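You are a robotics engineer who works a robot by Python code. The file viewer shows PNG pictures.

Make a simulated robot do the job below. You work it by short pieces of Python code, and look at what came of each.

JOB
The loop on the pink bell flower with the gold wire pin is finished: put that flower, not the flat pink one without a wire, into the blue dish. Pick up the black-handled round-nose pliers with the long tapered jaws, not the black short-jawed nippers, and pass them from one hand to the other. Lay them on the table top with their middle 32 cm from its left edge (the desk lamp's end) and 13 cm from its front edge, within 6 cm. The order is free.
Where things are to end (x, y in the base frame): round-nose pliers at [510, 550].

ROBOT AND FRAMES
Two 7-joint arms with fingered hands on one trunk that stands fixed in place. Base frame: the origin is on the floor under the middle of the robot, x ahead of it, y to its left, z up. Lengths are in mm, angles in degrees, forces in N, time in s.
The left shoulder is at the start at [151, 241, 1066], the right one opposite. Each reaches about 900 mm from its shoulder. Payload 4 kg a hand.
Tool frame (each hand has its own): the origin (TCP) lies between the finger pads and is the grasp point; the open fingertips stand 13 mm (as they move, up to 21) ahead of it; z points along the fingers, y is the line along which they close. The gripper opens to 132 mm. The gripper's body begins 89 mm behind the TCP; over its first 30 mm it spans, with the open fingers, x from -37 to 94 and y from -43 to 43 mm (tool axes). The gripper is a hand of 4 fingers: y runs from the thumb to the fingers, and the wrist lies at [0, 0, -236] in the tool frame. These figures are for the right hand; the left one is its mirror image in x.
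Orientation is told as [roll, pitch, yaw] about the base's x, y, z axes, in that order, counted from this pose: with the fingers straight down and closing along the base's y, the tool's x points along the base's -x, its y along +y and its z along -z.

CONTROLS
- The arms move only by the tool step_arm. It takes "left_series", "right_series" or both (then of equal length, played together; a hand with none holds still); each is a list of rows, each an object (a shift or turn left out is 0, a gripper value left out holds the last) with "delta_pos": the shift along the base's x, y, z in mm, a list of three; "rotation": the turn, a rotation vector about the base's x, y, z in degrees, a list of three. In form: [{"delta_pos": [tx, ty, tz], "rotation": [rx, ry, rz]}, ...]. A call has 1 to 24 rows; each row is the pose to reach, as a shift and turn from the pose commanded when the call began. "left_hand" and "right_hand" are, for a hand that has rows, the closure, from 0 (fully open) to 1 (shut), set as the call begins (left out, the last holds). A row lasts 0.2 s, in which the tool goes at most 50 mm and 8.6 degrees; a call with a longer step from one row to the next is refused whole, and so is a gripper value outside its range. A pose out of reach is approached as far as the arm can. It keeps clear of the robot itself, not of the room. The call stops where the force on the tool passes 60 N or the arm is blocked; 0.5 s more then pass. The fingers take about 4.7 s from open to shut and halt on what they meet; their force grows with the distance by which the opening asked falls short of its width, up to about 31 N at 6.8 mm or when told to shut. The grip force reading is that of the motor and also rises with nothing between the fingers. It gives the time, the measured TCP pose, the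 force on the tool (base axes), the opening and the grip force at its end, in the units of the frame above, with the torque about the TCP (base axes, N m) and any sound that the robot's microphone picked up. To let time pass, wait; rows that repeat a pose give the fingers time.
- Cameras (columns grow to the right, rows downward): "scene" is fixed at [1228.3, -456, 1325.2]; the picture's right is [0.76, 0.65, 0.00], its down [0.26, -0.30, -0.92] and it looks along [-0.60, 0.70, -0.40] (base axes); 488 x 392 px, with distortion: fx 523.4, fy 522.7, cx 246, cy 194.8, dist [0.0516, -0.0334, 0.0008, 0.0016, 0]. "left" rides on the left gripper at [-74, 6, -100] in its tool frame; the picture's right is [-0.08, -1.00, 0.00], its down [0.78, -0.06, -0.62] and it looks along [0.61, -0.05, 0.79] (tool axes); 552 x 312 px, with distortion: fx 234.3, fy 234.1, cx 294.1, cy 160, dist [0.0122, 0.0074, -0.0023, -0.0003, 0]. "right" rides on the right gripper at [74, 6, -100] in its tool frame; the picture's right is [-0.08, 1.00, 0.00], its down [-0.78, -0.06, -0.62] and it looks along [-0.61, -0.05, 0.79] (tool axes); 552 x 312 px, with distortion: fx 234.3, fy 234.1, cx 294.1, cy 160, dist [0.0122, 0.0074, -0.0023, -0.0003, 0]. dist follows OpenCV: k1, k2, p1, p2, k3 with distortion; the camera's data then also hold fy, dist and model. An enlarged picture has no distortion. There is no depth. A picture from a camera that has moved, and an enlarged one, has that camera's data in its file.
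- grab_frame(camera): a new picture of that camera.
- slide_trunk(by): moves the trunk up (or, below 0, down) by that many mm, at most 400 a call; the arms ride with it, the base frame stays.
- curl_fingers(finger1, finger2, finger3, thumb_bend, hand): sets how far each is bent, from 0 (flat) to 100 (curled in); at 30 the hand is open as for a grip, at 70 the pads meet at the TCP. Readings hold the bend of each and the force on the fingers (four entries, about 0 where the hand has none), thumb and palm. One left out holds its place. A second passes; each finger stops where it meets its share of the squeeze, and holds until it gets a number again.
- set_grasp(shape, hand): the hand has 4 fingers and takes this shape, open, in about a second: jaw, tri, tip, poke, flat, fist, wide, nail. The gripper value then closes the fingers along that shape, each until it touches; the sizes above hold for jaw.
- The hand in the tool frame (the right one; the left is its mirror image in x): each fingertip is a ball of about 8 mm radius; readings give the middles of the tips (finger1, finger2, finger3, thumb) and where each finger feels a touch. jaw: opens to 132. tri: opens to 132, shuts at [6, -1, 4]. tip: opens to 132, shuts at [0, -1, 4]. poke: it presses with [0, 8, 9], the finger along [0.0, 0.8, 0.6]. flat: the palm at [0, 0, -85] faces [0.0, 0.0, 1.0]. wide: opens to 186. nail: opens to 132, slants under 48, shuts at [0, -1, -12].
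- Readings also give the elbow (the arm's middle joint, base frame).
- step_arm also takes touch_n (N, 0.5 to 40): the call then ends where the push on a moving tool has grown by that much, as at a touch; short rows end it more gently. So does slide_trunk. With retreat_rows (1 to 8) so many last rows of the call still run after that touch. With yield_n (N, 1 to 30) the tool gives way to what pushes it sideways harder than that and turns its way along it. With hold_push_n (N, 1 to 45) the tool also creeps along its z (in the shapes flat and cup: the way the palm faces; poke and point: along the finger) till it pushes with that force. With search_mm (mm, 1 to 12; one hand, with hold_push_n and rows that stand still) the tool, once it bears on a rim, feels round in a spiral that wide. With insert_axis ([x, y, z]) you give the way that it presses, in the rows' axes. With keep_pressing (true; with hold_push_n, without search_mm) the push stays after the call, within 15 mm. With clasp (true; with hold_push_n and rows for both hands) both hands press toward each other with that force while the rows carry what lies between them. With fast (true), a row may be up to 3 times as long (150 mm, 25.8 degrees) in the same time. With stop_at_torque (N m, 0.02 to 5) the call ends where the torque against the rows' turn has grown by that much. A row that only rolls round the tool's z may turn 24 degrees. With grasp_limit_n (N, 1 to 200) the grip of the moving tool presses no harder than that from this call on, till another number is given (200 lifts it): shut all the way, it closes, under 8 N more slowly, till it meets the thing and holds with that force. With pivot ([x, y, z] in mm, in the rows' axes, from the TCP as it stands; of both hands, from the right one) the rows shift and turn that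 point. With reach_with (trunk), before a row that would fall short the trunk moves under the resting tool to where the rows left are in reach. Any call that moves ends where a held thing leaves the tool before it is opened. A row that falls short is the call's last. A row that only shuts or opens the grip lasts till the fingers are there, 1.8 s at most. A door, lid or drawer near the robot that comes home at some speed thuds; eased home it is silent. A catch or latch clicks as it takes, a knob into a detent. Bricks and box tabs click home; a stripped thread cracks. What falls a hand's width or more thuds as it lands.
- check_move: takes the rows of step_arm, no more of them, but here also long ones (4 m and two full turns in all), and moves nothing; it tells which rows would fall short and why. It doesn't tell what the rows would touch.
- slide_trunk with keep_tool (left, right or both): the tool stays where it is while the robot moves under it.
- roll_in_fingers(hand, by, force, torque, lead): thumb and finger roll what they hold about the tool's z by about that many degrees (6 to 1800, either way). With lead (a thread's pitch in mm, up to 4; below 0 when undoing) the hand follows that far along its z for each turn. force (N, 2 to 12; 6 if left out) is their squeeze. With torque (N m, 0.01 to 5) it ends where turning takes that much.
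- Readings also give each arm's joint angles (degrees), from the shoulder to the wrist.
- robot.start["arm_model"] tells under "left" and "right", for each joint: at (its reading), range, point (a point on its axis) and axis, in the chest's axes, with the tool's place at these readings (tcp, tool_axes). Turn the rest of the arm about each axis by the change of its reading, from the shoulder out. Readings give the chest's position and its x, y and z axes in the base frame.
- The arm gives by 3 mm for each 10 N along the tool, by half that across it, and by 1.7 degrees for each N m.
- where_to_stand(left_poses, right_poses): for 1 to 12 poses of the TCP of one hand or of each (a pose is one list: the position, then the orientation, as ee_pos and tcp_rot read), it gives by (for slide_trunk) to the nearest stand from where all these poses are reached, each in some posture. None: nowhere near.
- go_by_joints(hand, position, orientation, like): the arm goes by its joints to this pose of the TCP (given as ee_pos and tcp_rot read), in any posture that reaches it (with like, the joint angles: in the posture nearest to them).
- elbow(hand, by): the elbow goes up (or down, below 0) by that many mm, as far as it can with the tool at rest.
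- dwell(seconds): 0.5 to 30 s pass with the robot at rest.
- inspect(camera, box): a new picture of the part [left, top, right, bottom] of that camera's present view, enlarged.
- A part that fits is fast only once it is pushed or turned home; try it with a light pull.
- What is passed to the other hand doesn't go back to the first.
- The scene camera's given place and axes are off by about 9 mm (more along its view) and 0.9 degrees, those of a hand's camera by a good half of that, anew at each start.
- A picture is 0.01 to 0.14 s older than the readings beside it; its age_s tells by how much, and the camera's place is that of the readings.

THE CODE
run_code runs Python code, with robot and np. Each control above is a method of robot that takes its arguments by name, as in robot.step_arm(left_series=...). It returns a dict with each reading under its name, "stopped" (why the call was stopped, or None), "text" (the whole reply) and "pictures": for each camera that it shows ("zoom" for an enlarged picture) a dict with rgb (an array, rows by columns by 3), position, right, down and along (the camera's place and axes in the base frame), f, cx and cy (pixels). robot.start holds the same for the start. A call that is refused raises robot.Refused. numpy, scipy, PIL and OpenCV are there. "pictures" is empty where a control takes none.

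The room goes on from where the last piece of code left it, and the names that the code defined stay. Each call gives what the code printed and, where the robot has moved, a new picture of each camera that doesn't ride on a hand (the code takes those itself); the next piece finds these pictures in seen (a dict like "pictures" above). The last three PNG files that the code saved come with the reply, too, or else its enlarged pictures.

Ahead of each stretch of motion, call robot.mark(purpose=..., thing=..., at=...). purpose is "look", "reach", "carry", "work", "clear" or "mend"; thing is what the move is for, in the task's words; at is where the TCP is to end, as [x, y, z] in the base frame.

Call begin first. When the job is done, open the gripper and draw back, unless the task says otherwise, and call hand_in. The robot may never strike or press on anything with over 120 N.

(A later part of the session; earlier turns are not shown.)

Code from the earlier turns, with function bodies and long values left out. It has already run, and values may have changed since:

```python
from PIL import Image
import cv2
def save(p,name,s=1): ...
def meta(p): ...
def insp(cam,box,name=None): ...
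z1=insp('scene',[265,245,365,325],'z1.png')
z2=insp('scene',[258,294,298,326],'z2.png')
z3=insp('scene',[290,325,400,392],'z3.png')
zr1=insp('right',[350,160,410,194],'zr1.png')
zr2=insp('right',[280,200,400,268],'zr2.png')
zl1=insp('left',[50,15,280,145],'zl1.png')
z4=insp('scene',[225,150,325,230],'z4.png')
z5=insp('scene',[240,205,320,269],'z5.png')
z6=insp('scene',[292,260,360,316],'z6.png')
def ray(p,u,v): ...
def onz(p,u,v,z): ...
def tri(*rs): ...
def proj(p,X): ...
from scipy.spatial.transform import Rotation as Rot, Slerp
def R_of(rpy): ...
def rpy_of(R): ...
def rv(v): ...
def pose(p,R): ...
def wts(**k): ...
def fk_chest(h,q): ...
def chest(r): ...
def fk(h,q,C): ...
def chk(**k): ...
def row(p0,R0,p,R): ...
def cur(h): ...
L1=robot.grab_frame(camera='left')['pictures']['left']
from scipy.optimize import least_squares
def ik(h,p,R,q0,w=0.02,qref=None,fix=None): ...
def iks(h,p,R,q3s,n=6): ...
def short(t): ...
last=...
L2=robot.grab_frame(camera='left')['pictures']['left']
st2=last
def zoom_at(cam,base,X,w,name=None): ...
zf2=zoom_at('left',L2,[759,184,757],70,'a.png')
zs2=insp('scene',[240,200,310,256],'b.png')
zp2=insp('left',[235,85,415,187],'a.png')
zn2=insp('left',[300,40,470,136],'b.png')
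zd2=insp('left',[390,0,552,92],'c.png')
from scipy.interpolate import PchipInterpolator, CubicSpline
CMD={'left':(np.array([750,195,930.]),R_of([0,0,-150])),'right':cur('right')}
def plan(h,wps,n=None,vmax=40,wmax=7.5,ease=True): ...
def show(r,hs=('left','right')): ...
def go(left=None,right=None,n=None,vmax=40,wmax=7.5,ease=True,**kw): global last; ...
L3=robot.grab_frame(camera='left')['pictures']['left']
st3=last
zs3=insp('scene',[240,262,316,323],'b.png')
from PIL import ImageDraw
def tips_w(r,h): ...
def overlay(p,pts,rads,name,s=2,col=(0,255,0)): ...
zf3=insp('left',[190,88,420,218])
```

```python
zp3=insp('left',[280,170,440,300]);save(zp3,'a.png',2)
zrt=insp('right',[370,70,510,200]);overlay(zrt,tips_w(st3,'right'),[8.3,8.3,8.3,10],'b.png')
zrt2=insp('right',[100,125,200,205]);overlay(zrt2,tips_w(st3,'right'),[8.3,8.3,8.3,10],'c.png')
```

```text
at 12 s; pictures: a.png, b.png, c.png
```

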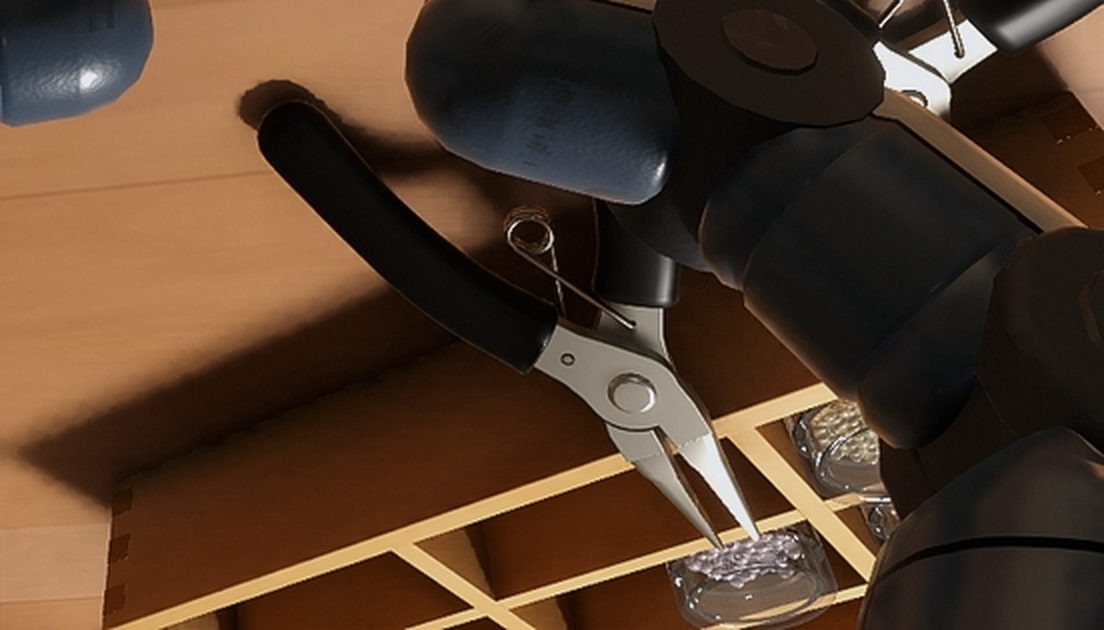

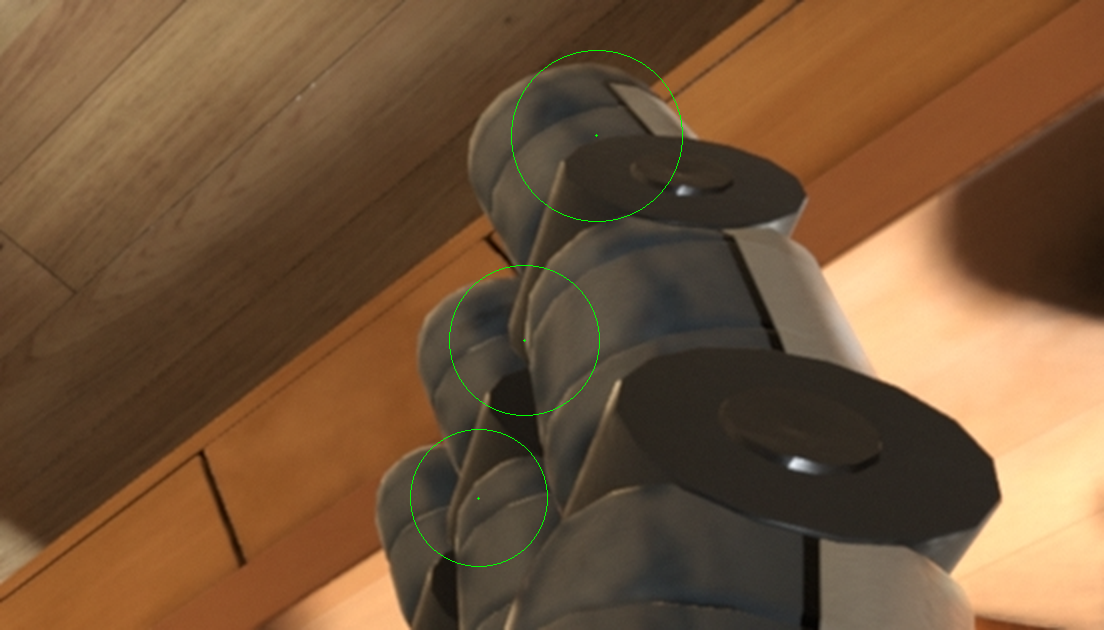

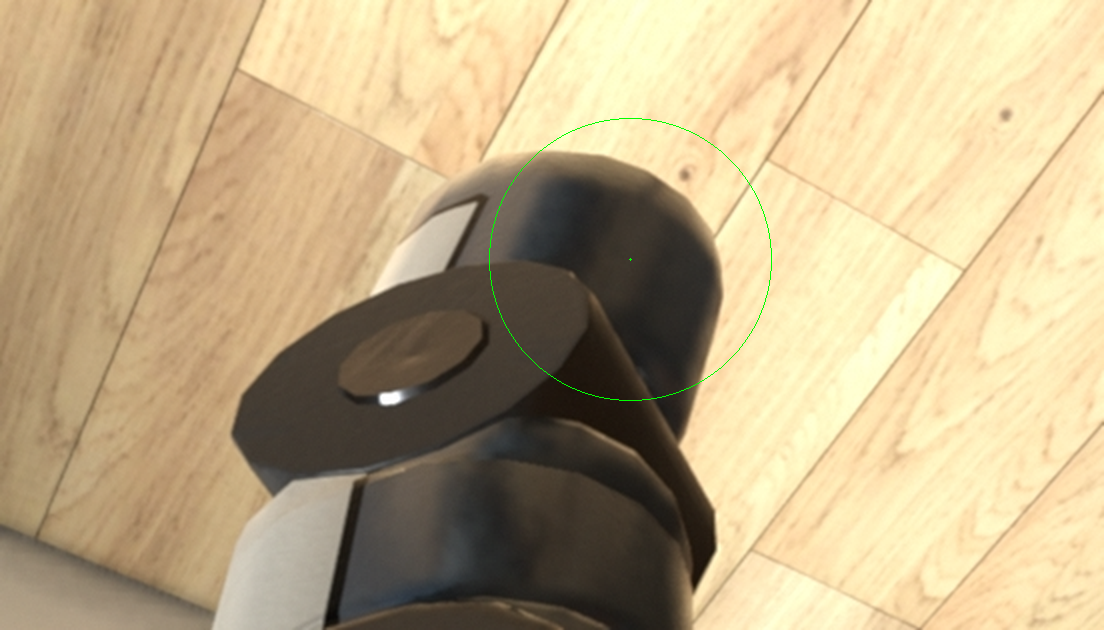

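```python
save(zp2,'a.png',2);save(z6,'b.png',2)
zr4=insp('right',[340,180,430,240]);overlay(zr4,tips_w(st3,'left'),[8.3,8.3,8.3,10],'c.png')
```

```text
at 12 s; pictures: a.png, b.png, c.png
```

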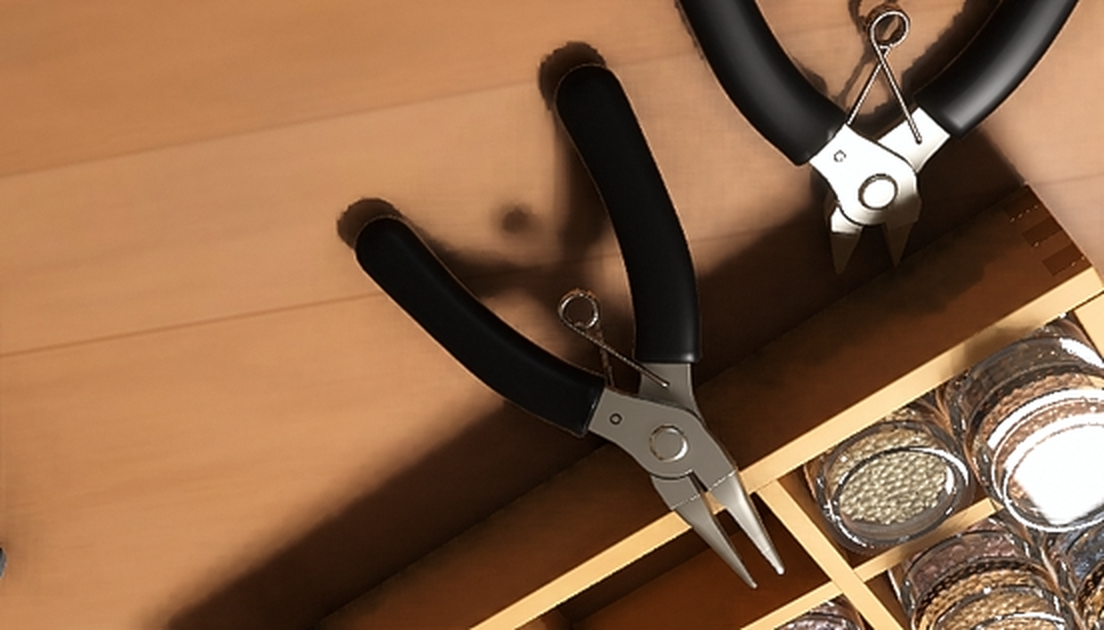

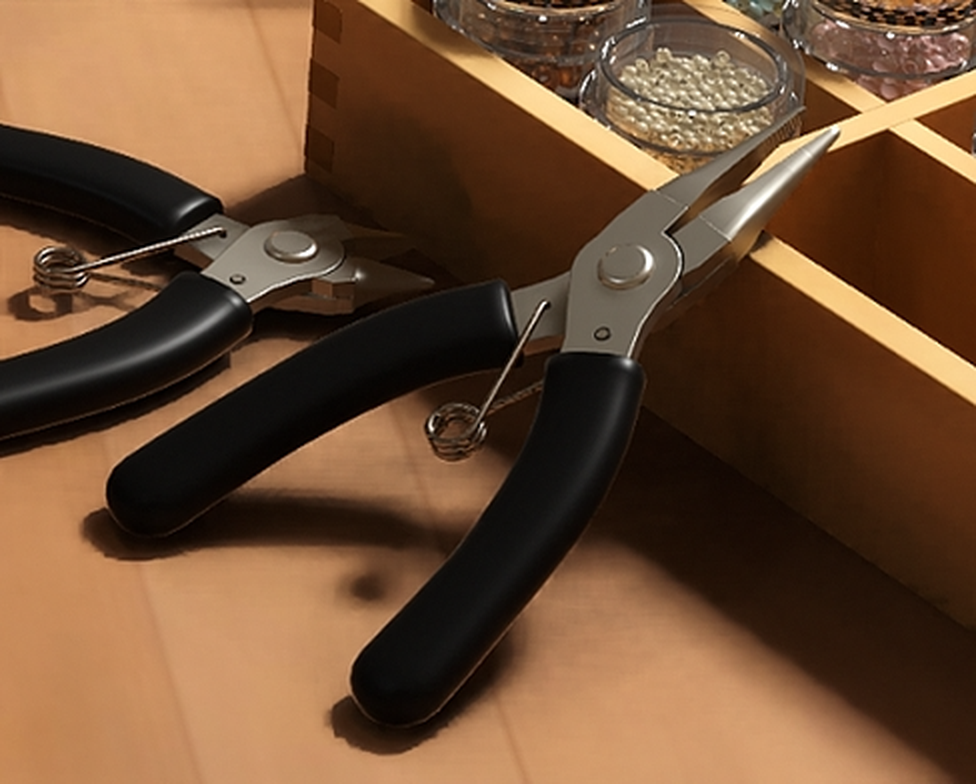

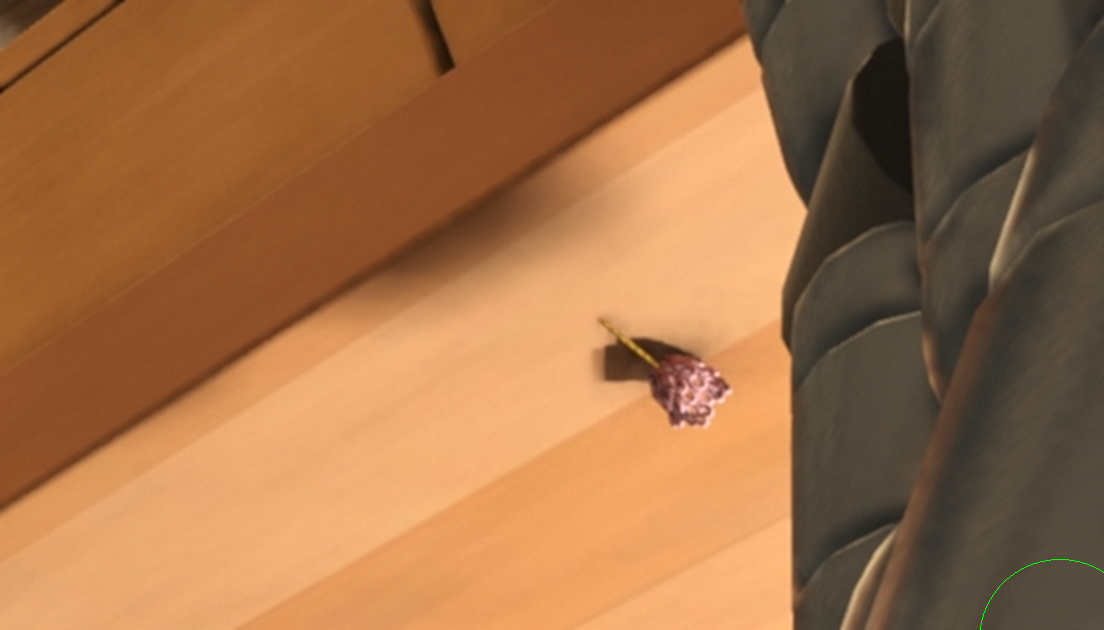

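```python
OBS=[] # (cam,pic,name or xyz,u,v,sigma_mm)
def ob(cam,p,d,s=1,sig=0.5):
    for k,(u,v) in (d.items() if isinstance(d,dict) else d): OBS.append((cam,p,k,u/s,v/s,sig))
t3=tips_w(st3,'left');t2=tips_w(st2,'left');tr=tips_w(st3,'right')
ob('left',zf3,[(t3[1],(334,425)),(t3[3],(775,458))],2,.7)
ob('scene',zs3,[(t3[0],(264,676)),(t3[2],(626,711))],2,.7)
ob('scene',zs2,[(t2[0],(247,565)),(t2[1],(484,606)),(t2[2],(660,607))],2,.7)
ob('right',zrt,[(tr[0],(572,155)),(tr[1],(500,357)),(tr[2],(451,515))],2,.9)
ob('right',zrt2,[(tr[3],(560,298))],2,.9)
ob('scene',z2,{'pe':(154,227),'pb':(228,202),'fl':(258,192)})
ob('right',zr1,{'pe':(226,124),'pb':(270,160),'fl':(291,178)})
ob('right',zr4,{'pe':(600,319),'pb':(658,367),'fl':(686,389)},2)
ob('left',zf2,{'pe':(304,73),'pb':(328,166),'fl':(338,203)})
ob('left',zf3,{'pe':(473,29),'pb':(494,117),'fl':(503,155)},2)
ob('scene',z3,{'wf':(266,338),'pf':(367,324),'gr':(144,332),'wb':(124,232),'yb':(299,223)},sig=.8)
ob('right',zr2,{'wf':(255,193),'pf':(310,215),'gr':(211,153),'wb':(283,119),'yb':(370,171)},sig=.8)
ob('left',L2,{'pf':(361,342),'gr':(309,251),'wb':(373,244),'yb':(414,323)},2,1.)
ob('scene',z4,{'c1':(100,117),'c2':(108,162),'c3':(318,157),'c4':(300,113),'tc':(39,94)},sig=1.)
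ob('left',zl1,{'c1':(322,245),'c2':(382,184),'c3':(218,35),'c4':(162,116),'tc':(328,305)},sig=1.)
ob('left',L1,{'c2':(380,234),'c3':(172,89),'c4':(131,169)},2,1.)
ob('scene',z6,{'piv':(625,264),'riv':(602,334),'spr':(546,302),'coil':(456,424),'tipB':(836,130),'tipA':(803,111),'hA':(146,497),'hB':(394,685),'npiv':(290,244),'nriv':(237,279),'bx0':(306,172)},2)
ob('left',zp2,{'piv':(668,443),'riv':(615,419),'spr':(667,385),'coil':(579,311),'tipB':(754,585),'tipA':(781,571),'hA':(586,95),'hB':(386,246),'npiv':(877,192),'nriv':(839,156),'bx0':(1026,183)},2)
ob('left',zp3,{'piv':(632,395),'riv':(568,359),'spr':(633,324),'coil':(530,235),'tipB':(720,547),'tipA':(755,537),'hB':(296,137)},2)
TABLE=['c1','c2','c3','c4','tc','pe','bx0']
def corr(cam,p,cal):
    c=cal[cam];A=np.array([p['right'],p['down'],p['along']]).T
    q=dict(p);q['position']=np.array(p['position'])+A@c[:3];B=A@rv(c[3:]);q['right'],q['down'],q['along']=B.T
    return q
def bundle(Tz=None):
    global CAL,PT
    names=sorted({o[2] for o in OBS if isinstance(o[2],str)})
    X0=[tri(*[ray(o[1],o[3],o[4]) for o in OBS if isinstance(o[2],str) and o[2]==n])[0] for n in names]
    cams=['scene','left','right']
    pre=[]
    for cam,p,k,u,v,sig in OBS:
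        A=np.array([p['right'],p['down'],p['along']]).T;o,d=ray(p,u,v)
        pre.append((cams.index(cam),o,A,np.linalg.solve(A,d),names.index(k) if isinstance(k,str) else k,sig))
    def f(x):
        c=x[:18].reshape(3,6);P=x[19:].reshape(-1,3);Rc=[rv(ci[3:]) for ci in c];e=[]
        for ci,o,A,d,k,sig in pre:
            X=P[k] if isinstance(k,int) else k
            dd=A@Rc[ci]@d;w=X-o-A@c[ci,:3];e.append((w-dd*(w@dd))/sig)
        e.append(c[0]/[5,5,9,.55,.55,.55]);e.append(c[1]/[3,3,5,.3,.3,.3]);e.append(c[2]/[3,3,5,.3,.3,.3])
        e.append([(P[names.index(n),2]-x[18])/.7 for n in TABLE])
        if Tz: e.append([(x[18]-Tz)/.7])
        return np.concatenate(e)
    s=least_squares(f,np.concatenate([np.zeros(18),[750],np.ravel(X0)]))
    CAL=dict(zip(cams,s.x[:18].reshape(3,6)));PT=dict(zip(names,s.x[19:].reshape(-1,3)))
    print({k:v.round(2).tolist() for k,v in CAL.items()},'table',s.x[18])
    res=np.linalg.norm(s.fun[:3*len(OBS)].reshape(-1,3),axis=1)
    print('rms',np.sqrt((res**2).mean()),[(OBS[i][0],OBS[i][2],round(res[i],1)) for i in np.argsort(-res)[:6]])
bundle()
for k,v in PT.items(): print(k,v)
```

```text
{'scene': [-1.2, 2.07, -6.38, 0.17, 0.17, -0.31], 'left': [-2.18, -2.94, 6.05, 0.69, -0.53, -0.17], 'right': [4.65, -2.32, 1.98, 0.13, -0.41, -0.13]} table 750.0826453659733
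rms 0.6676943900231274 [('left', array([767.4, 173.9, 810.2]), np.float64(1.5)), ('right', array([557.6, 119.3, 883.1]), np.float64(1.4)), ('scene', 'hB', np.float64(1.3)), ('scene', array([785.8, 131.1, 925.3]), np.float64(1.2)), ('scene', array([820.4, 117.3, 941.5]), np.float64(1.1)), ('left', 'pb', np.float64(1.1))]
bx0 [728.2 342.4 749.8]
c1 [250.5 683.8 750.1]
c2 [304.3 628.8 750.2]
c3 [394.4 719.3 750.2]
c4 [340.8 773.4 750.1]
coil [796.5 276.2 768.4]
fl [759.2 187.1 755.2]
gr [917.2  87.3 754.7]
hA [763.  252.6 754. ]
hB [812.7 238.9 754.1]
npiv [745.  313.2 758.1]
nriv [743.9 301.5 757.3]
pb [756.1 183.4 753.5]
pe [748.8 174.7 750.2]
pf [973.2 138.8 755.9]
piv [804.4 304.2 783.7]
riv [807.9 293.7 779.2]
spr [796.3 298.1 777. ]
tc [193.3 690.  750. ]
tipA [811.  338.9 795.1]
tipB [817.2 337.1 795.1]
wb [886.5 120.2 758.9]
wf [950.5 110.  756. ]
yb [931.6 164.8 759.1]
at 12 s; pictures: none, as the robot has not moved
```

```python
Rf=R_of([0,0,-148])
robot.mark(purpose='reach',thing='pink bell flower with the gold wire pin',at=[759,187,749])
r=go(left=[([760.2,186.4,770],Rf),([760.2,186.4,754],Rf)],n=6)
r=go(left=[([760.2,186.4,754],Rf)],n=5,hold_push_n=3)
zf4=insp('left',[190,88,420,218]);save(zf4,'a.png',2)
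zs4=insp('scene',[245,285,321,346],'b.png')
```

```text
t 13.4 stopped None
left {'ee_pos': [760.0, 185.9, 753.8], 'tcp_rot': [0.2, 0.0, -148.1], 'force': [0.6, 0.3, -0.7], 'wrist_torque': [-0.05, 0.02, 0.02], 'finger_gap': 24.1, 'gripper_force': 0.1, 'shape': 'nail', 'bend': [4.0, 69.0, 2.0, 51.0], 'finger forces': [0.1, 0.1, 0.0, 0.1, 0.1, 0.1], 'fingertips': [[-22.6, 98.9, -8.9], [0.1, 20.2, -10.7], [23.0, 101.1, -9.8], [0.2, -22.3, -12.9]], 'joint angles': [150.1, 26.5, 56.8, 77.8, -65.6, -72.2, -16.2], 'elbow': [513.0, 369.7, 1073.1]}
["left joints allow a turn about the tool's z of: [160.0, -240.0]"]
t 14.9 stopped None
left {'ee_pos': [759.5, 186.3, 749.2], 'tcp_rot': [0.3, 0.0, -148.1], 'force': [-0.2, -0.4, 0.1], 'mean force': [0.27, 0.31, -0.31], 'wrist_torque': [0.01, 0.01, 0.01], 'finger_gap': 24.1, 'gripper_force': 0.1, 'shape': 'nail', 'bend': [3.0, 69.0, 2.0, 51.0], 'finger forces': [0.0, 0.0, 0.1, 0.1, 0.0, 0.0], 'fingertips': [[-22.2, 100.0, -10.2], [0.1, 20.2, -10.7], [23.0, 101.1, -9.8], [0.2, -22.3, -12.9]], 'joint angles': [149.7, 26.4, 56.5, 77.9, -65.8, -71.6, -16.1], 'elbow': [515.3, 369.8, 1071.3]}
["left joints allow a turn about the tool's z of: [160.0, -240.0]"]
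at 15 s; pictures: scene, a.png, b.png
```

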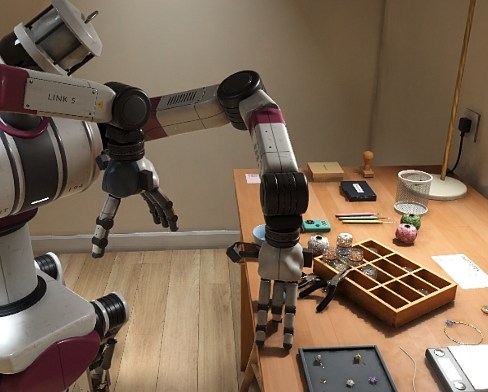

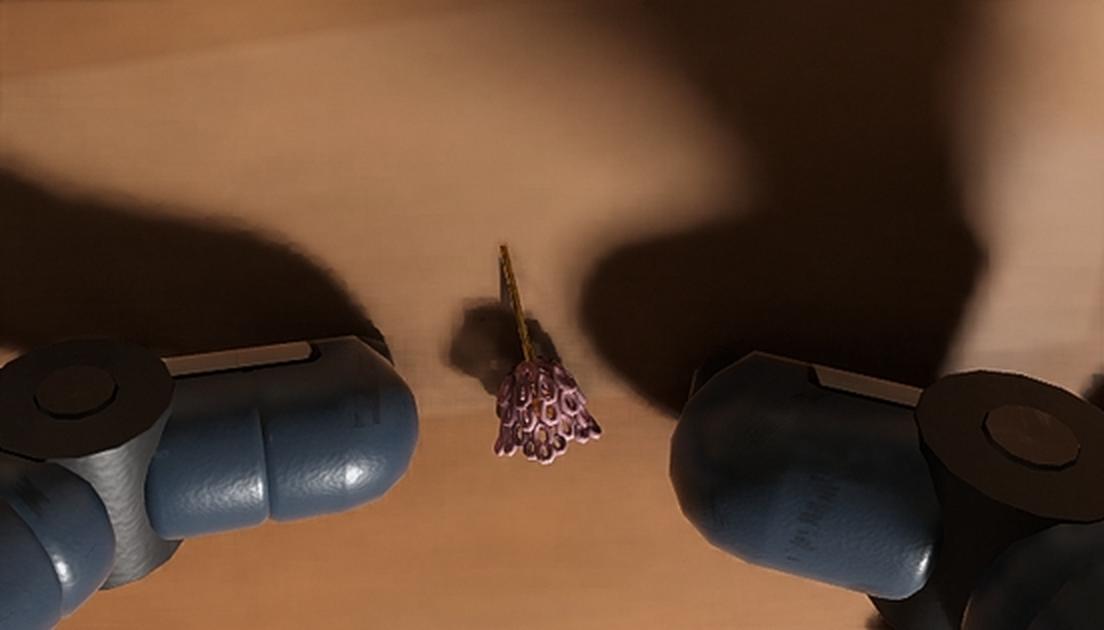

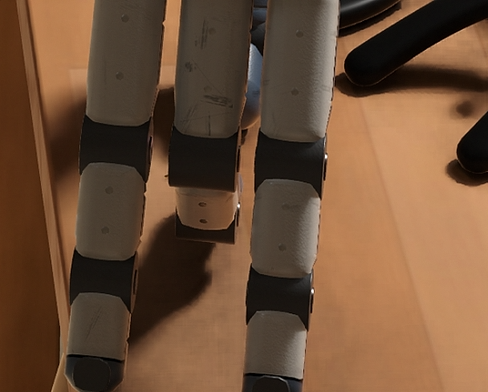

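```python
Z={'delta_pos':[0,0,0]}
r=robot.step_arm(left_series=[Z]*5,hold_push_n=3);last=r;show(r,['left'])
r=robot.step_arm(left_series=[Z]*8,left_hand=1,grasp_limit_n=5,hold_push_n=3);last=r;show(r,['left'])
CMD['left']=cur('left')
zf5=insp('left',[190,88,420,218]);save(zf5,'a.png',2)
```

```text
t 16.0 stopped None
left {'ee_pos': [759.4, 188.3, 746.8], 'tcp_rot': [0.3, 0.0, -148.1], 'force': [-0.4, 0.1, 3.4], 'mean force': [-0.13, 0.37, 2.23], 'wrist_torque': [0.01, -0.02, 0.03], 'finger_gap': 24.2, 'gripper_force': 0.1, 'shape': 'nail', 'bend': [2.0, 69.0, 2.0, 51.0], 'finger forces': [0.2, 0.7, 0.1, 0.0, 2.0, 0.1], 'fingertips': [[-23.2, 101.1, -10.9], [0.1, 20.2, -10.7], [22.9, 101.8, -11.1], [0.2, -22.3, -12.9]], 'touch': [None, [-0.1, 17.2, -3.7], None, [-0.2, -21.6, -3.0]], 'joint angles': [149.6, 26.4, 56.4, 77.8, -65.8, -71.4, -16.1], 'elbow': [511.6, 372.2, 1068.7]}
["left joints allow a turn about the tool's z of: [160.0, -240.0]"]
t 19.0 stopped None
left {'ee_pos': [759.5, 186.0, 750.2], 'tcp_rot': [1.2, -0.1, -148.0], 'force': [1.3, -1.0, 5.2], 'mean force': [0.98, -1.66, 4.77], 'wrist_torque': [-0.39, -0.19, 0.07], 'finger_gap': 3.5, 'gripper_force': 5.2, 'shape': 'nail', 'bend': [13.0, 74.0, 9.0, 90.0], 'finger forces': [3.4, 3.5, 1.3, 0.0, 3.5, 0.0], 'fingertips': [[-23.2, 91.4, -4.2], [-0.1, 8.2, -11.1], [22.7, 94.9, -4.4], [0.0, -13.2, -12.6]], 'touch': [[-22.8, 91.2, 2.2], [-1.2, 1.6, -6.9], [22.4, 94.1, 2.1], [0.1, -4.8, -8.6]], 'joint angles': [149.9, 26.9, 56.6, 78.3, -65.7, -70.9, -16.2], 'elbow': [513.7, 375.9, 1073.4]}
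["left joints allow a turn about the tool's z of: [160.0, -240.0]"]
at 19 s; pictures: scene, a.png
```

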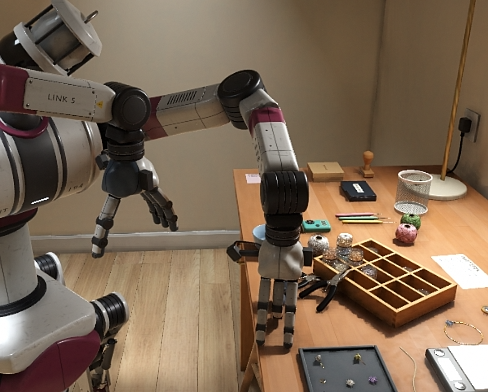

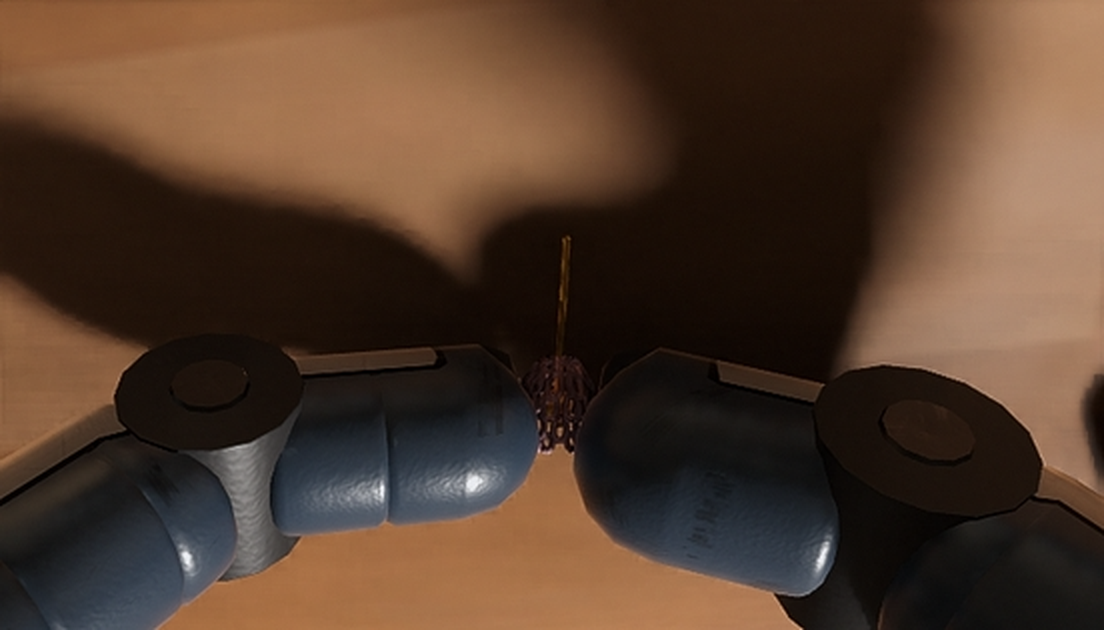

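```python
robot.mark(purpose='carry',thing='pink bell flower with the gold wire pin',at=[606,355,790])
r=robot.step_arm(left_series=[{'delta_pos':[0,0,z]} for z in (4,10,18,26,34,42,50)]);last=r;show(r,['left'])
CMD['left']=cur('left')
zf6=insp('left',[190,88,420,218]);save(zf6,'a.png',2)
L4=robot.grab_frame(camera='left')['pictures']['left'];save(L4,'l.png',2)
# dish rim fit
def cc(cam,p): return corr(cam,p,CAL)
rim=[(cc('scene',z5),uv) for uv in [(75,167),(306,168),(190,114),(190,222),(110,129),(270,131),(110,204),(270,208)]]+[(cc('left',zd2),uv) for uv in [(371,205),(385,140),(420,82),(500,0),(385,255),(420,282),(480,289),(550,270)]]
def fr(x): return [np.linalg.norm(onz(p,u,v,x[2])[:2]-x[:2])-x[3] for p,(u,v) in rim]
s=least_squares(fr,[606,355,797,41]);print(s.x,s.fun)
zs5=insp('scene',[240,205,320,269],'b.png')
```

```text
t 20.8 stopped None
left {'ee_pos': [759.8, 184.3, 798.8], 'tcp_rot': [0.1, 0.0, -148.1], 'force': [-0.6, -0.4, -0.7], 'wrist_torque': [-0.01, -0.05, 0.0], 'finger_gap': 2.7, 'gripper_force': 4.8, 'shape': 'nail', 'bend': [23.0, 74.0, 12.0, 89.0], 'finger forces': [0.0, 4.1, 0.0, 0.0, 3.9, 0.1], 'fingertips': [[-23.4, 82.0, 1.6], [-0.1, 8.2, -11.1], [23.3, 92.2, -2.8], [0.3, -12.2, -12.9]], 'touch': [None, [-1.3, 1.7, -6.4], None, [-0.4, -4.5, -8.4]], 'joint angles': [154.3, 26.1, 57.1, 76.9, -62.5, -76.0, -17.3], 'elbow': [507.2, 370.8, 1098.0]}
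["left joints allow a turn about the tool's z of: [160.0, -210.0]"]
[600.9 363.3 791.8  42.1] [-0.4  0.2  0.8  0.6 -0.9  0.5 -0.4 -0.2 -0.1  0.6  0.4  0.4 -0.6 -0.8
 -0.3  0.1]
at 21 s; pictures: scene, a.png, l.png, b.png
```

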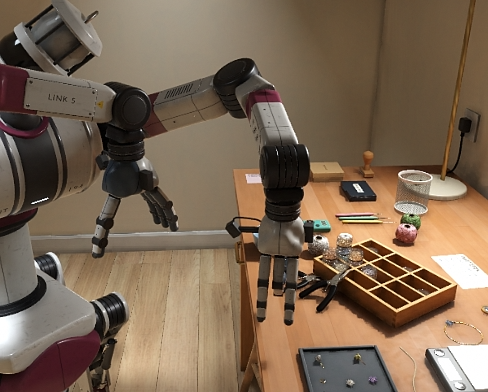

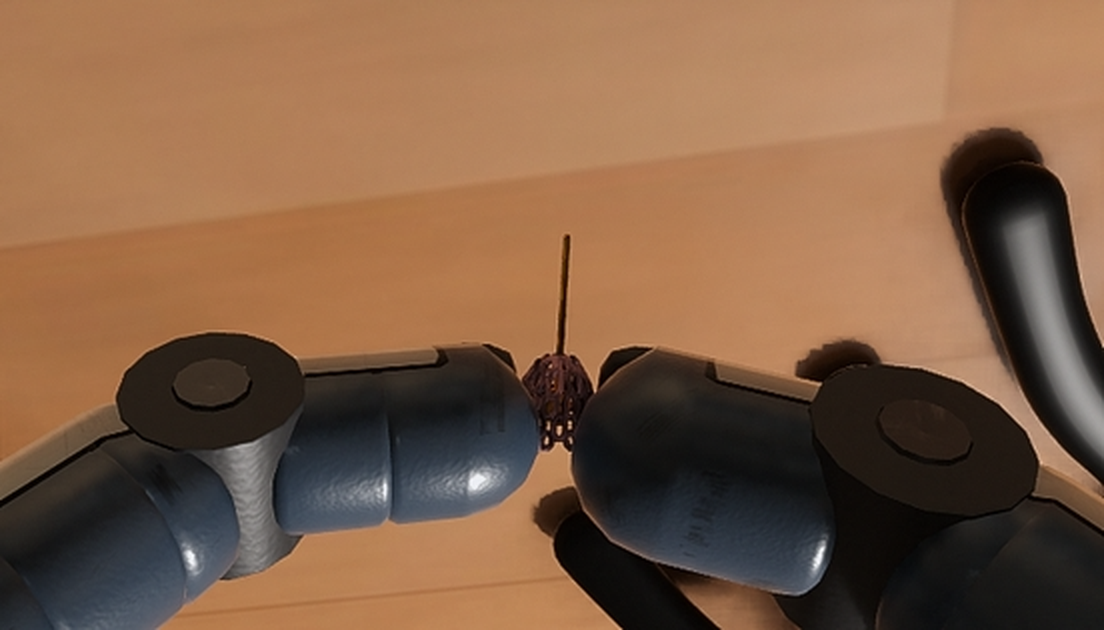

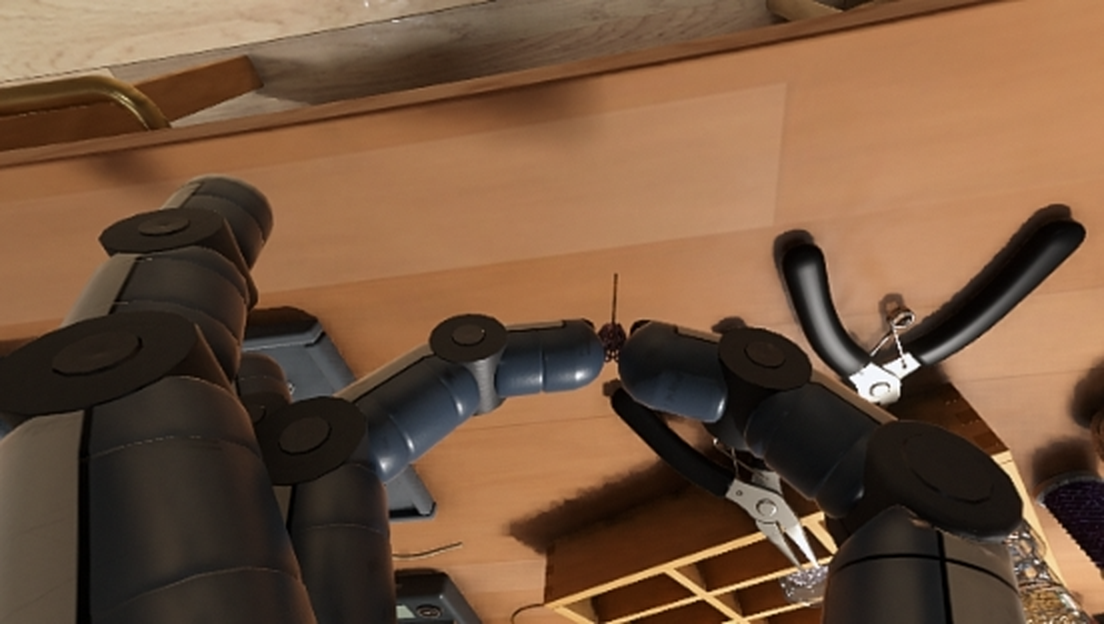

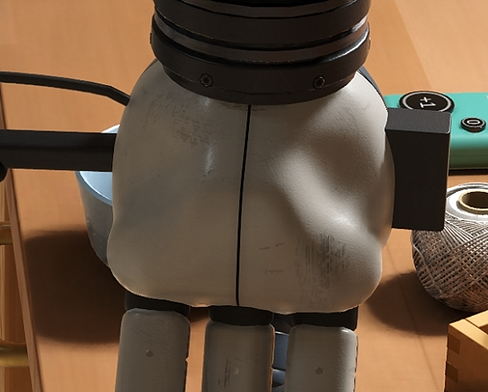

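```python
robot.mark(purpose='carry',thing='pink bell flower with the gold wire pin',at=[601,363,795])
w=[([720,228,818],Rf),([625,336,818],Rf),([602,363,805],Rf)]
t=chk(left_series=plan('left',w,vmax=30));print(short(t))
if t.startswith('every'):
    r=go(left=w,vmax=30)
    L5=robot.grab_frame(camera='left')['pictures']['left']
    ang=np.radians(np.arange(0,360,15))
    overlay(cc('left',L5),[[600.9+42*np.cos(t),363.3+42*np.sin(t),792] for t in ang],[.5]*24,'l.png')
    zs5=insp('scene',[235,195,315,259],'b.png')
```

```text
every row is in reach
t 23.4 stopped None
left {'ee_pos': [602.3, 366.5, 804.0], 'tcp_rot': [0.1, 0.0, -148.2], 'force': [1.2, -1.4, -0.3], 'wrist_torque': [0.0, -0.01, 0.02], 'finger_gap': 2.7, 'gripper_force': 4.6, 'shape': 'nail', 'bend': [23.0, 74.0, 12.0, 89.0], 'finger forces': [0.1, 3.9, 0.0, 0.1, 3.9, 0.0], 'fingertips': [[-23.4, 82.0, 1.6], [-0.1, 8.2, -11.1], [23.3, 92.2, -2.8], [0.3, -12.2, -12.9]], 'touch': [None, [-1.5, 1.7, -7.2], None, [-0.1, -4.5, -9.3]], 'joint angles': [153.4, 70.0, 71.8, 112.8, -80.8, -91.3, -16.6], 'elbow': [346.2, 552.9, 1030.3]}
["left joints allow a turn about the tool's z of: [150.0, -190.0]"]
at 23 s; pictures: scene, l.png, b.png
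```

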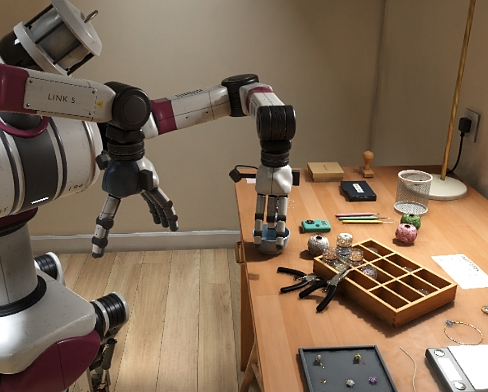

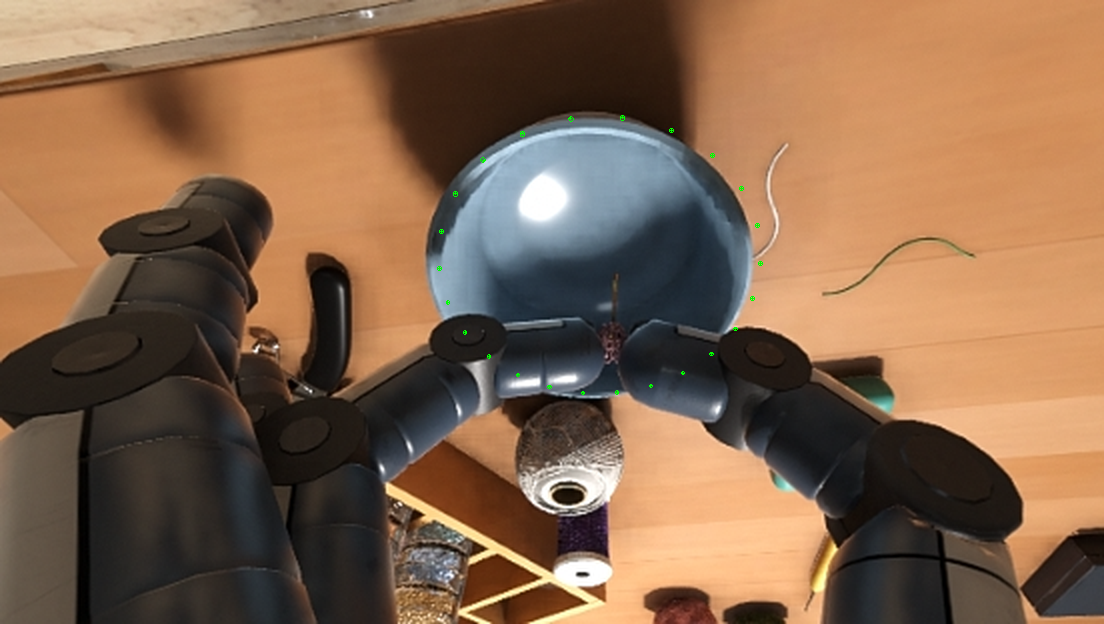

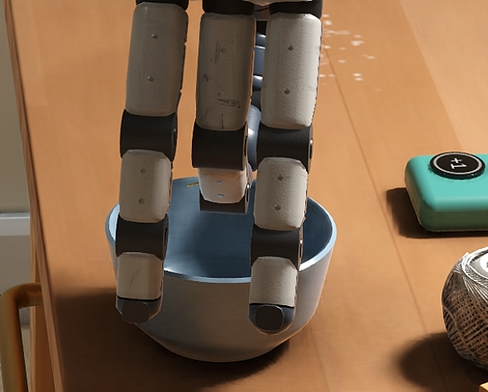

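```python
r=go(left=[([602,360,796],Rf)],n=2)
robot.mark(purpose='clear',thing='pink bell flower with the gold wire pin',at=[602,360,796])
r=robot.step_arm(left_series=[Z]*2,left_hand=0.84);last=r;show(r,['left'])
zf7=insp('left',[190,48,420,200]);save(zf7,'a.png',2)
```

```text
t 24.0 stopped None
left {'ee_pos': [601.6, 362.8, 795.9], 'tcp_rot': [-0.2, 0.0, -148.1], 'force': [0.0, 0.2, 0.3], 'wrist_torque': [-0.02, 0.02, 0.01], 'finger_gap': 2.7, 'gripper_force': 4.7, 'shape': 'nail', 'bend': [23.0, 74.0, 12.0, 89.0], 'finger forces': [0.0, 3.9, 0.1, 0.1, 3.9, 0.0], 'fingertips': [[-23.4, 82.0, 1.6], [-0.1, 8.2, -11.1], [23.3, 92.2, -2.8], [0.3, -12.2, -12.9]], 'touch': [None, [-0.8, 1.8, -7.1], None, [-0.3, -4.8, -8.9]], 'joint angles': [152.8, 69.7, 71.2, 113.2, -81.3, -90.3, -15.9], 'elbow': [347.0, 550.6, 1027.9]}
["left joints allow a turn about the tool's z of: [150.0, -180.0]"]
t 25.8 stopped None
left {'ee_pos': [601.7, 362.7, 795.9], 'tcp_rot': [-0.1, 0.1, -148.1], 'force': [0.4, -0.5, 0.1], 'mean force': [-0.17, -0.04, -0.02], 'wrist_torque': [0.01, -0.02, 0.02], 'finger_gap': 20.7, 'gripper_force': 0.0, 'shape': 'nail', 'bend': [2.0, 69.0, 1.0, 53.0], 'finger forces': [0.0, 0.0, 0.0, 0.0, 0.1, 0.0], 'fingertips': [[-23.6, 101.6, -12.1], [-0.3, 19.2, -10.1], [23.0, 103.7, -11.7], [-0.4, -20.3, -12.8]], 'joint angles': [152.8, 69.7, 71.2, 113.2, -81.3, -90.2, -15.9], 'elbow': [347.0, 550.6, 1027.9]}
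["left joints allow a turn about the tool's z of: [150.0, -180.0]"]
at 26 s; pictures: scene, a.png
```

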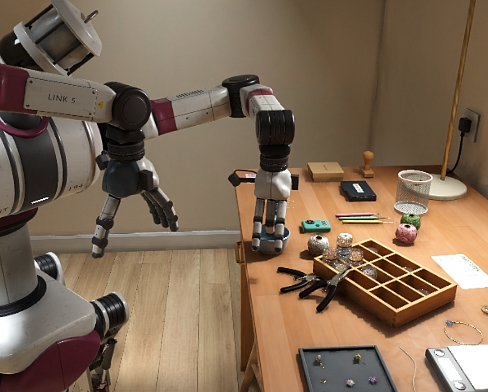

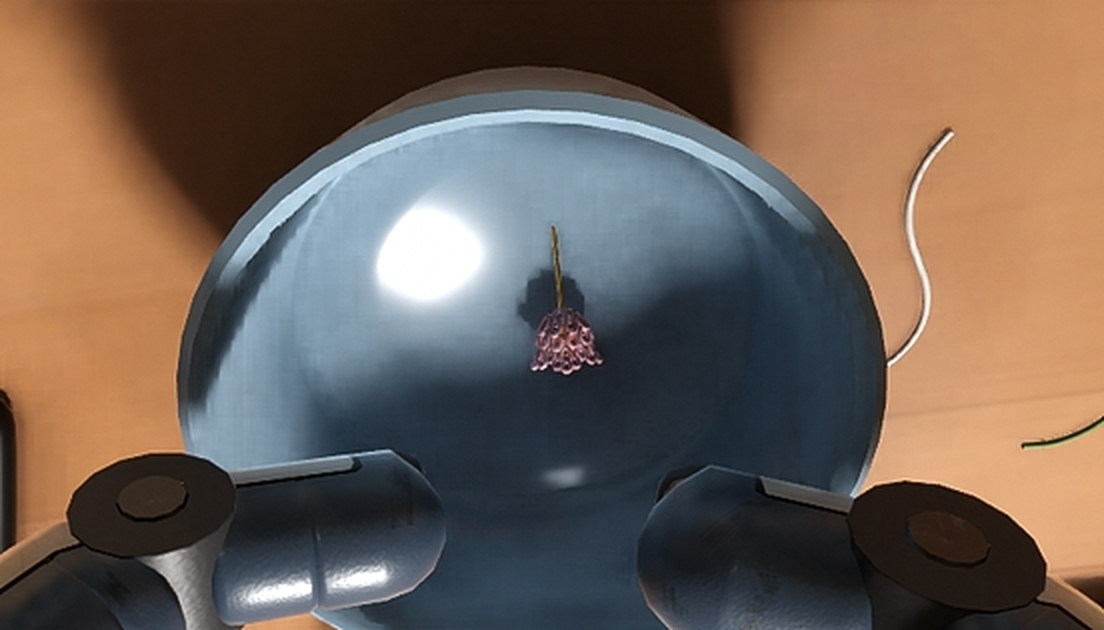

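```python
me=(PT['hA']+PT['hB'])/2;tp_=(PT['tipA']+PT['tipB'])/2
U=tp_-me;U/=np.linalg.norm(U);V=PT['hB']-PT['hA'];V-=U*(V@U);V/=np.linalg.norm(V);N=np.cross(V,U)
O=PT['piv']-N*((PT['piv']-me)@N)
print(O,U.round(3).tolist(),V.round(3).tolist(),N.round(3).tolist())
for k in ('hA','hB','tipA','tipB','piv','riv','spr','coil'): print(k,np.array([U,V,N])@(PT[k]-O))
def projN(p,X):
    X=X-np.array(p['position']);z=X@p['along'];x=X@p['right']/z;y=X@p['down']/z
    if p.get('dist') is not None:
        k1,k2,p1,p2,k3=p['dist'];r2=x*x+y*y;k=1+k1*r2+k2*r2*r2
        x,y=x*k+2*p1*x*y+p2*(r2+2*x*x),y*k+p1*(r2+2*y*y)+2*p2*x*y
    return p['cx']+p['f']*x,p['cy']+p.get('fy',p['f'])*y
def rect(p,O,U,V,ur,vr,s,name):
    uu,vv=np.meshgrid(np.arange(ur[0],ur[1],1/s),np.arange(vr[0],vr[1],1/s))
    X=O+uu[...,None]*U+vv[...,None]*V;x,y=projN(p,X)
    im=cv2.remap(np.asarray(p['rgb']).astype(np.uint8),x.astype(np.float32),y.astype(np.float32),cv2.INTER_CUBIC)
    im=(255*(im/255.)**.6).astype(np.uint8)
    im=Image.fromarray(im);d=ImageDraw.Draw(im)
    for u in range(ur[0],ur[1],10): d.line([((u-ur[0])*s,0),((u-ur[0])*s,im.height)],fill=(0,160,255));d.text(((u-ur[0])*s+2,2),str(u))
    for v in range(vr[0],vr[1],10): d.line([(0,(v-vr[0])*s),(im.width,(v-vr[0])*s)],fill=(0,160,255));d.text((2,(v-vr[0])*s+2),str(v))
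    im.save(name)
rect(cc('left',zp2),O,U,V,(-90,50),(-70,50),7,'a.png')
rect(cc('scene',z6),O,U,V,(-90,50),(-70,50),7,'b.png')
```

```text
[804.8 305.5 780.6] [0.252, 0.884, 0.394] [0.962, -0.274, -0.001] [-0.107, -0.379, 0.919]
hA [-67.8 -25.8  -0. ]
hB [-67.3  25.8  -0. ]
tipA [36.7 -3.2 -0. ]
tipB [36.7  3.2  0. ]
piv [ 0.  -0.   3.4]
riv [-10.3   6.2   2.9]
spr [-10.1  -6.2   0.4]
coil [-32.9   0.    0.7]
at 26 s; pictures: a.png, b.png
```

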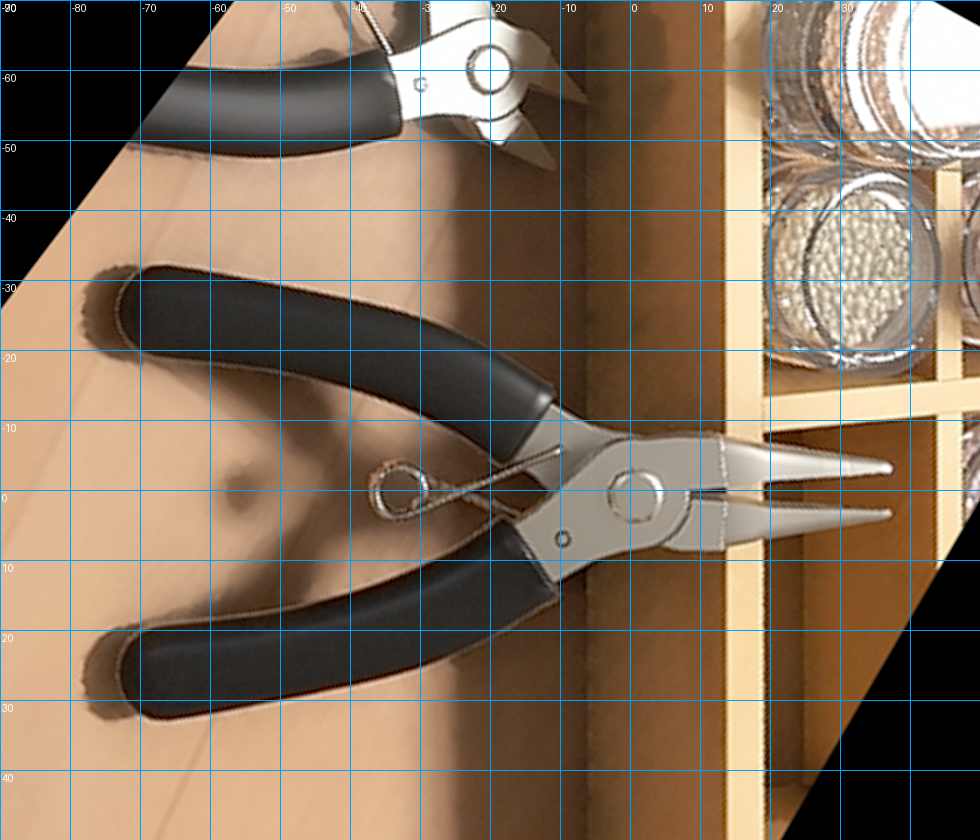

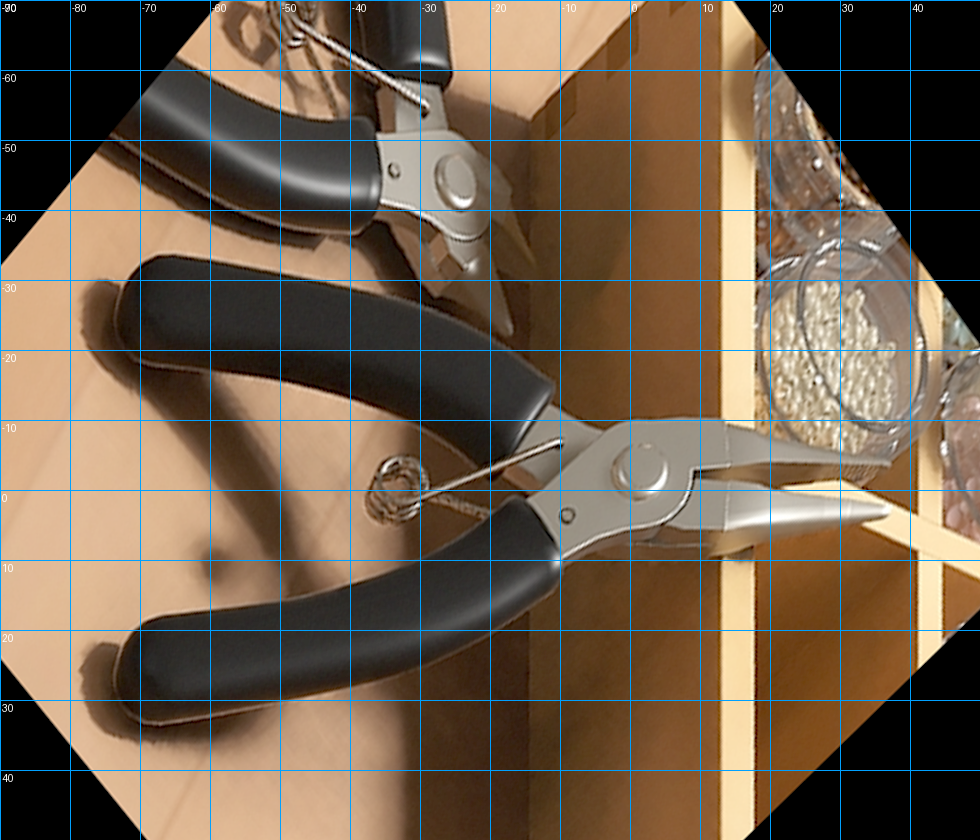

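```python
az=np.degrees(np.arctan2(U[1],U[0]));a=np.array([np.cos(np.radians(az)),np.sin(np.radians(az)),0]);side=np.cross(a,[0,0,1])
def Rr(lean,az=az):
    return rv(np.array([np.sin(np.radians(az)),-np.cos(np.radians(az)),0])*lean)@R_of([0,0,az-180])
CMD['right']=cur('right');C=chest(last)
G=O+U*-38
for lean in (40,42,44,46,48):
    R=Rr(lean);tcp=G-R[:,2]*10
    pre=tcp-R[:,2]*45+[0,0,25]
    print(lean,tcp,pre,short(chk(right_series=[row(*CMD['right'],pre,R),row(*CMD['right'],tcp,R)])))
Rl_h=rv([0,0,5])@rv([-90,0,0])@R_of([0,0,-90]);print(Rl_h.round(2))
wl=[([604,364,850],Rf),([630,330,970],Rl_h)]
R=Rr(46);tcp=G-R[:,2]*10;pre=tcp-R[:,2]*45+[0,0,25]
wr=[([670,130,885],Slerp([0,1],Rot.from_matrix([CMD['right'][1],R]))(.6).as_matrix()),(pre,R)]
print(len(plan('left',wl)),len(plan('right',wr)))
print(chk(left_series=plan('left',wl,20),right_series=plan('right',wr,20)))
S_=cc('scene',z4)
print('specks',onz(S_,295,260,750),'counter',onz(S_,375,385,750),onz(S_,380,346,763))
```

```text
40 [793.5 265.7 773.3] [785.6 237.9 832.8] right hand would fall short: row 2 (row 2: the arm would meet the robot's body; short by 29.0 mm and 0.0 degrees; no clear posture reaches the last pose from here; it doe
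42 [793.4 265.5 773.1] [785.2 236.5 831.5] right hand would fall short: row 2 (row 2: the arm would meet the robot's body; short by 15.0 mm and 0.0 degrees; no clear posture reaches the last pose from here; it doe
44 [793.3 265.2 772.9] [784.8 235.2 830.2] every row is in reach
46 [793.3 265.  772.6] [784.4 233.9 828.9] every row is in reach
48 [793.2 264.8 772.4] [784.  232.6 827.5] every row is in reach
[[-0.   1.   0.1]
 [ 0.   0.1 -1. ]
 [-1.  -0.  -0. ]]
18 17
every row is in reach
left fingertips at the last pose, as now bent (base frame): [[730.0, 353.0, 992.0], [648.0, 344.0, 969.0], [731.0, 353.0, 946.0], [609.0, 344.0, 969.0]]
right fingertips at the last pose, as now bent (base frame): [[860.0, 232.0, 840.0], [856.0, 217.0, 824.0], [852.0, 201.0, 807.0], [712.0, 257.0, 824.0]]
specks [475.2 587.8 750. ] counter [596.4 491.6 750. ] [587.6 507.3 763. ]
at 26 s; pictures: scene
```

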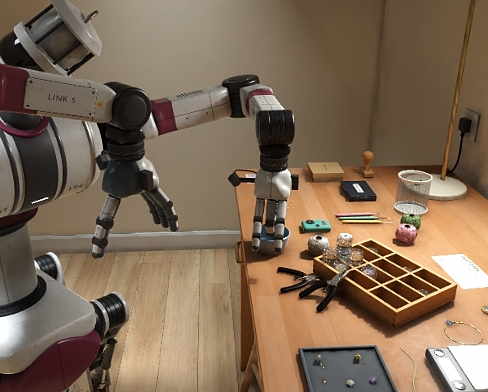

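```python
O2=np.array([G[0],G[1],754.5])
rect(cc('left',zn2),O2,a,side,(-70,60),(-90,10),8,'a.png')
rect(cc('scene',z1),O2,a,side,(-70,60),(-90,10),8,'b.png')
print(G)
```

```text
[795.2 271.9 765.7]
at 26 s; pictures: a.png, b.png
```

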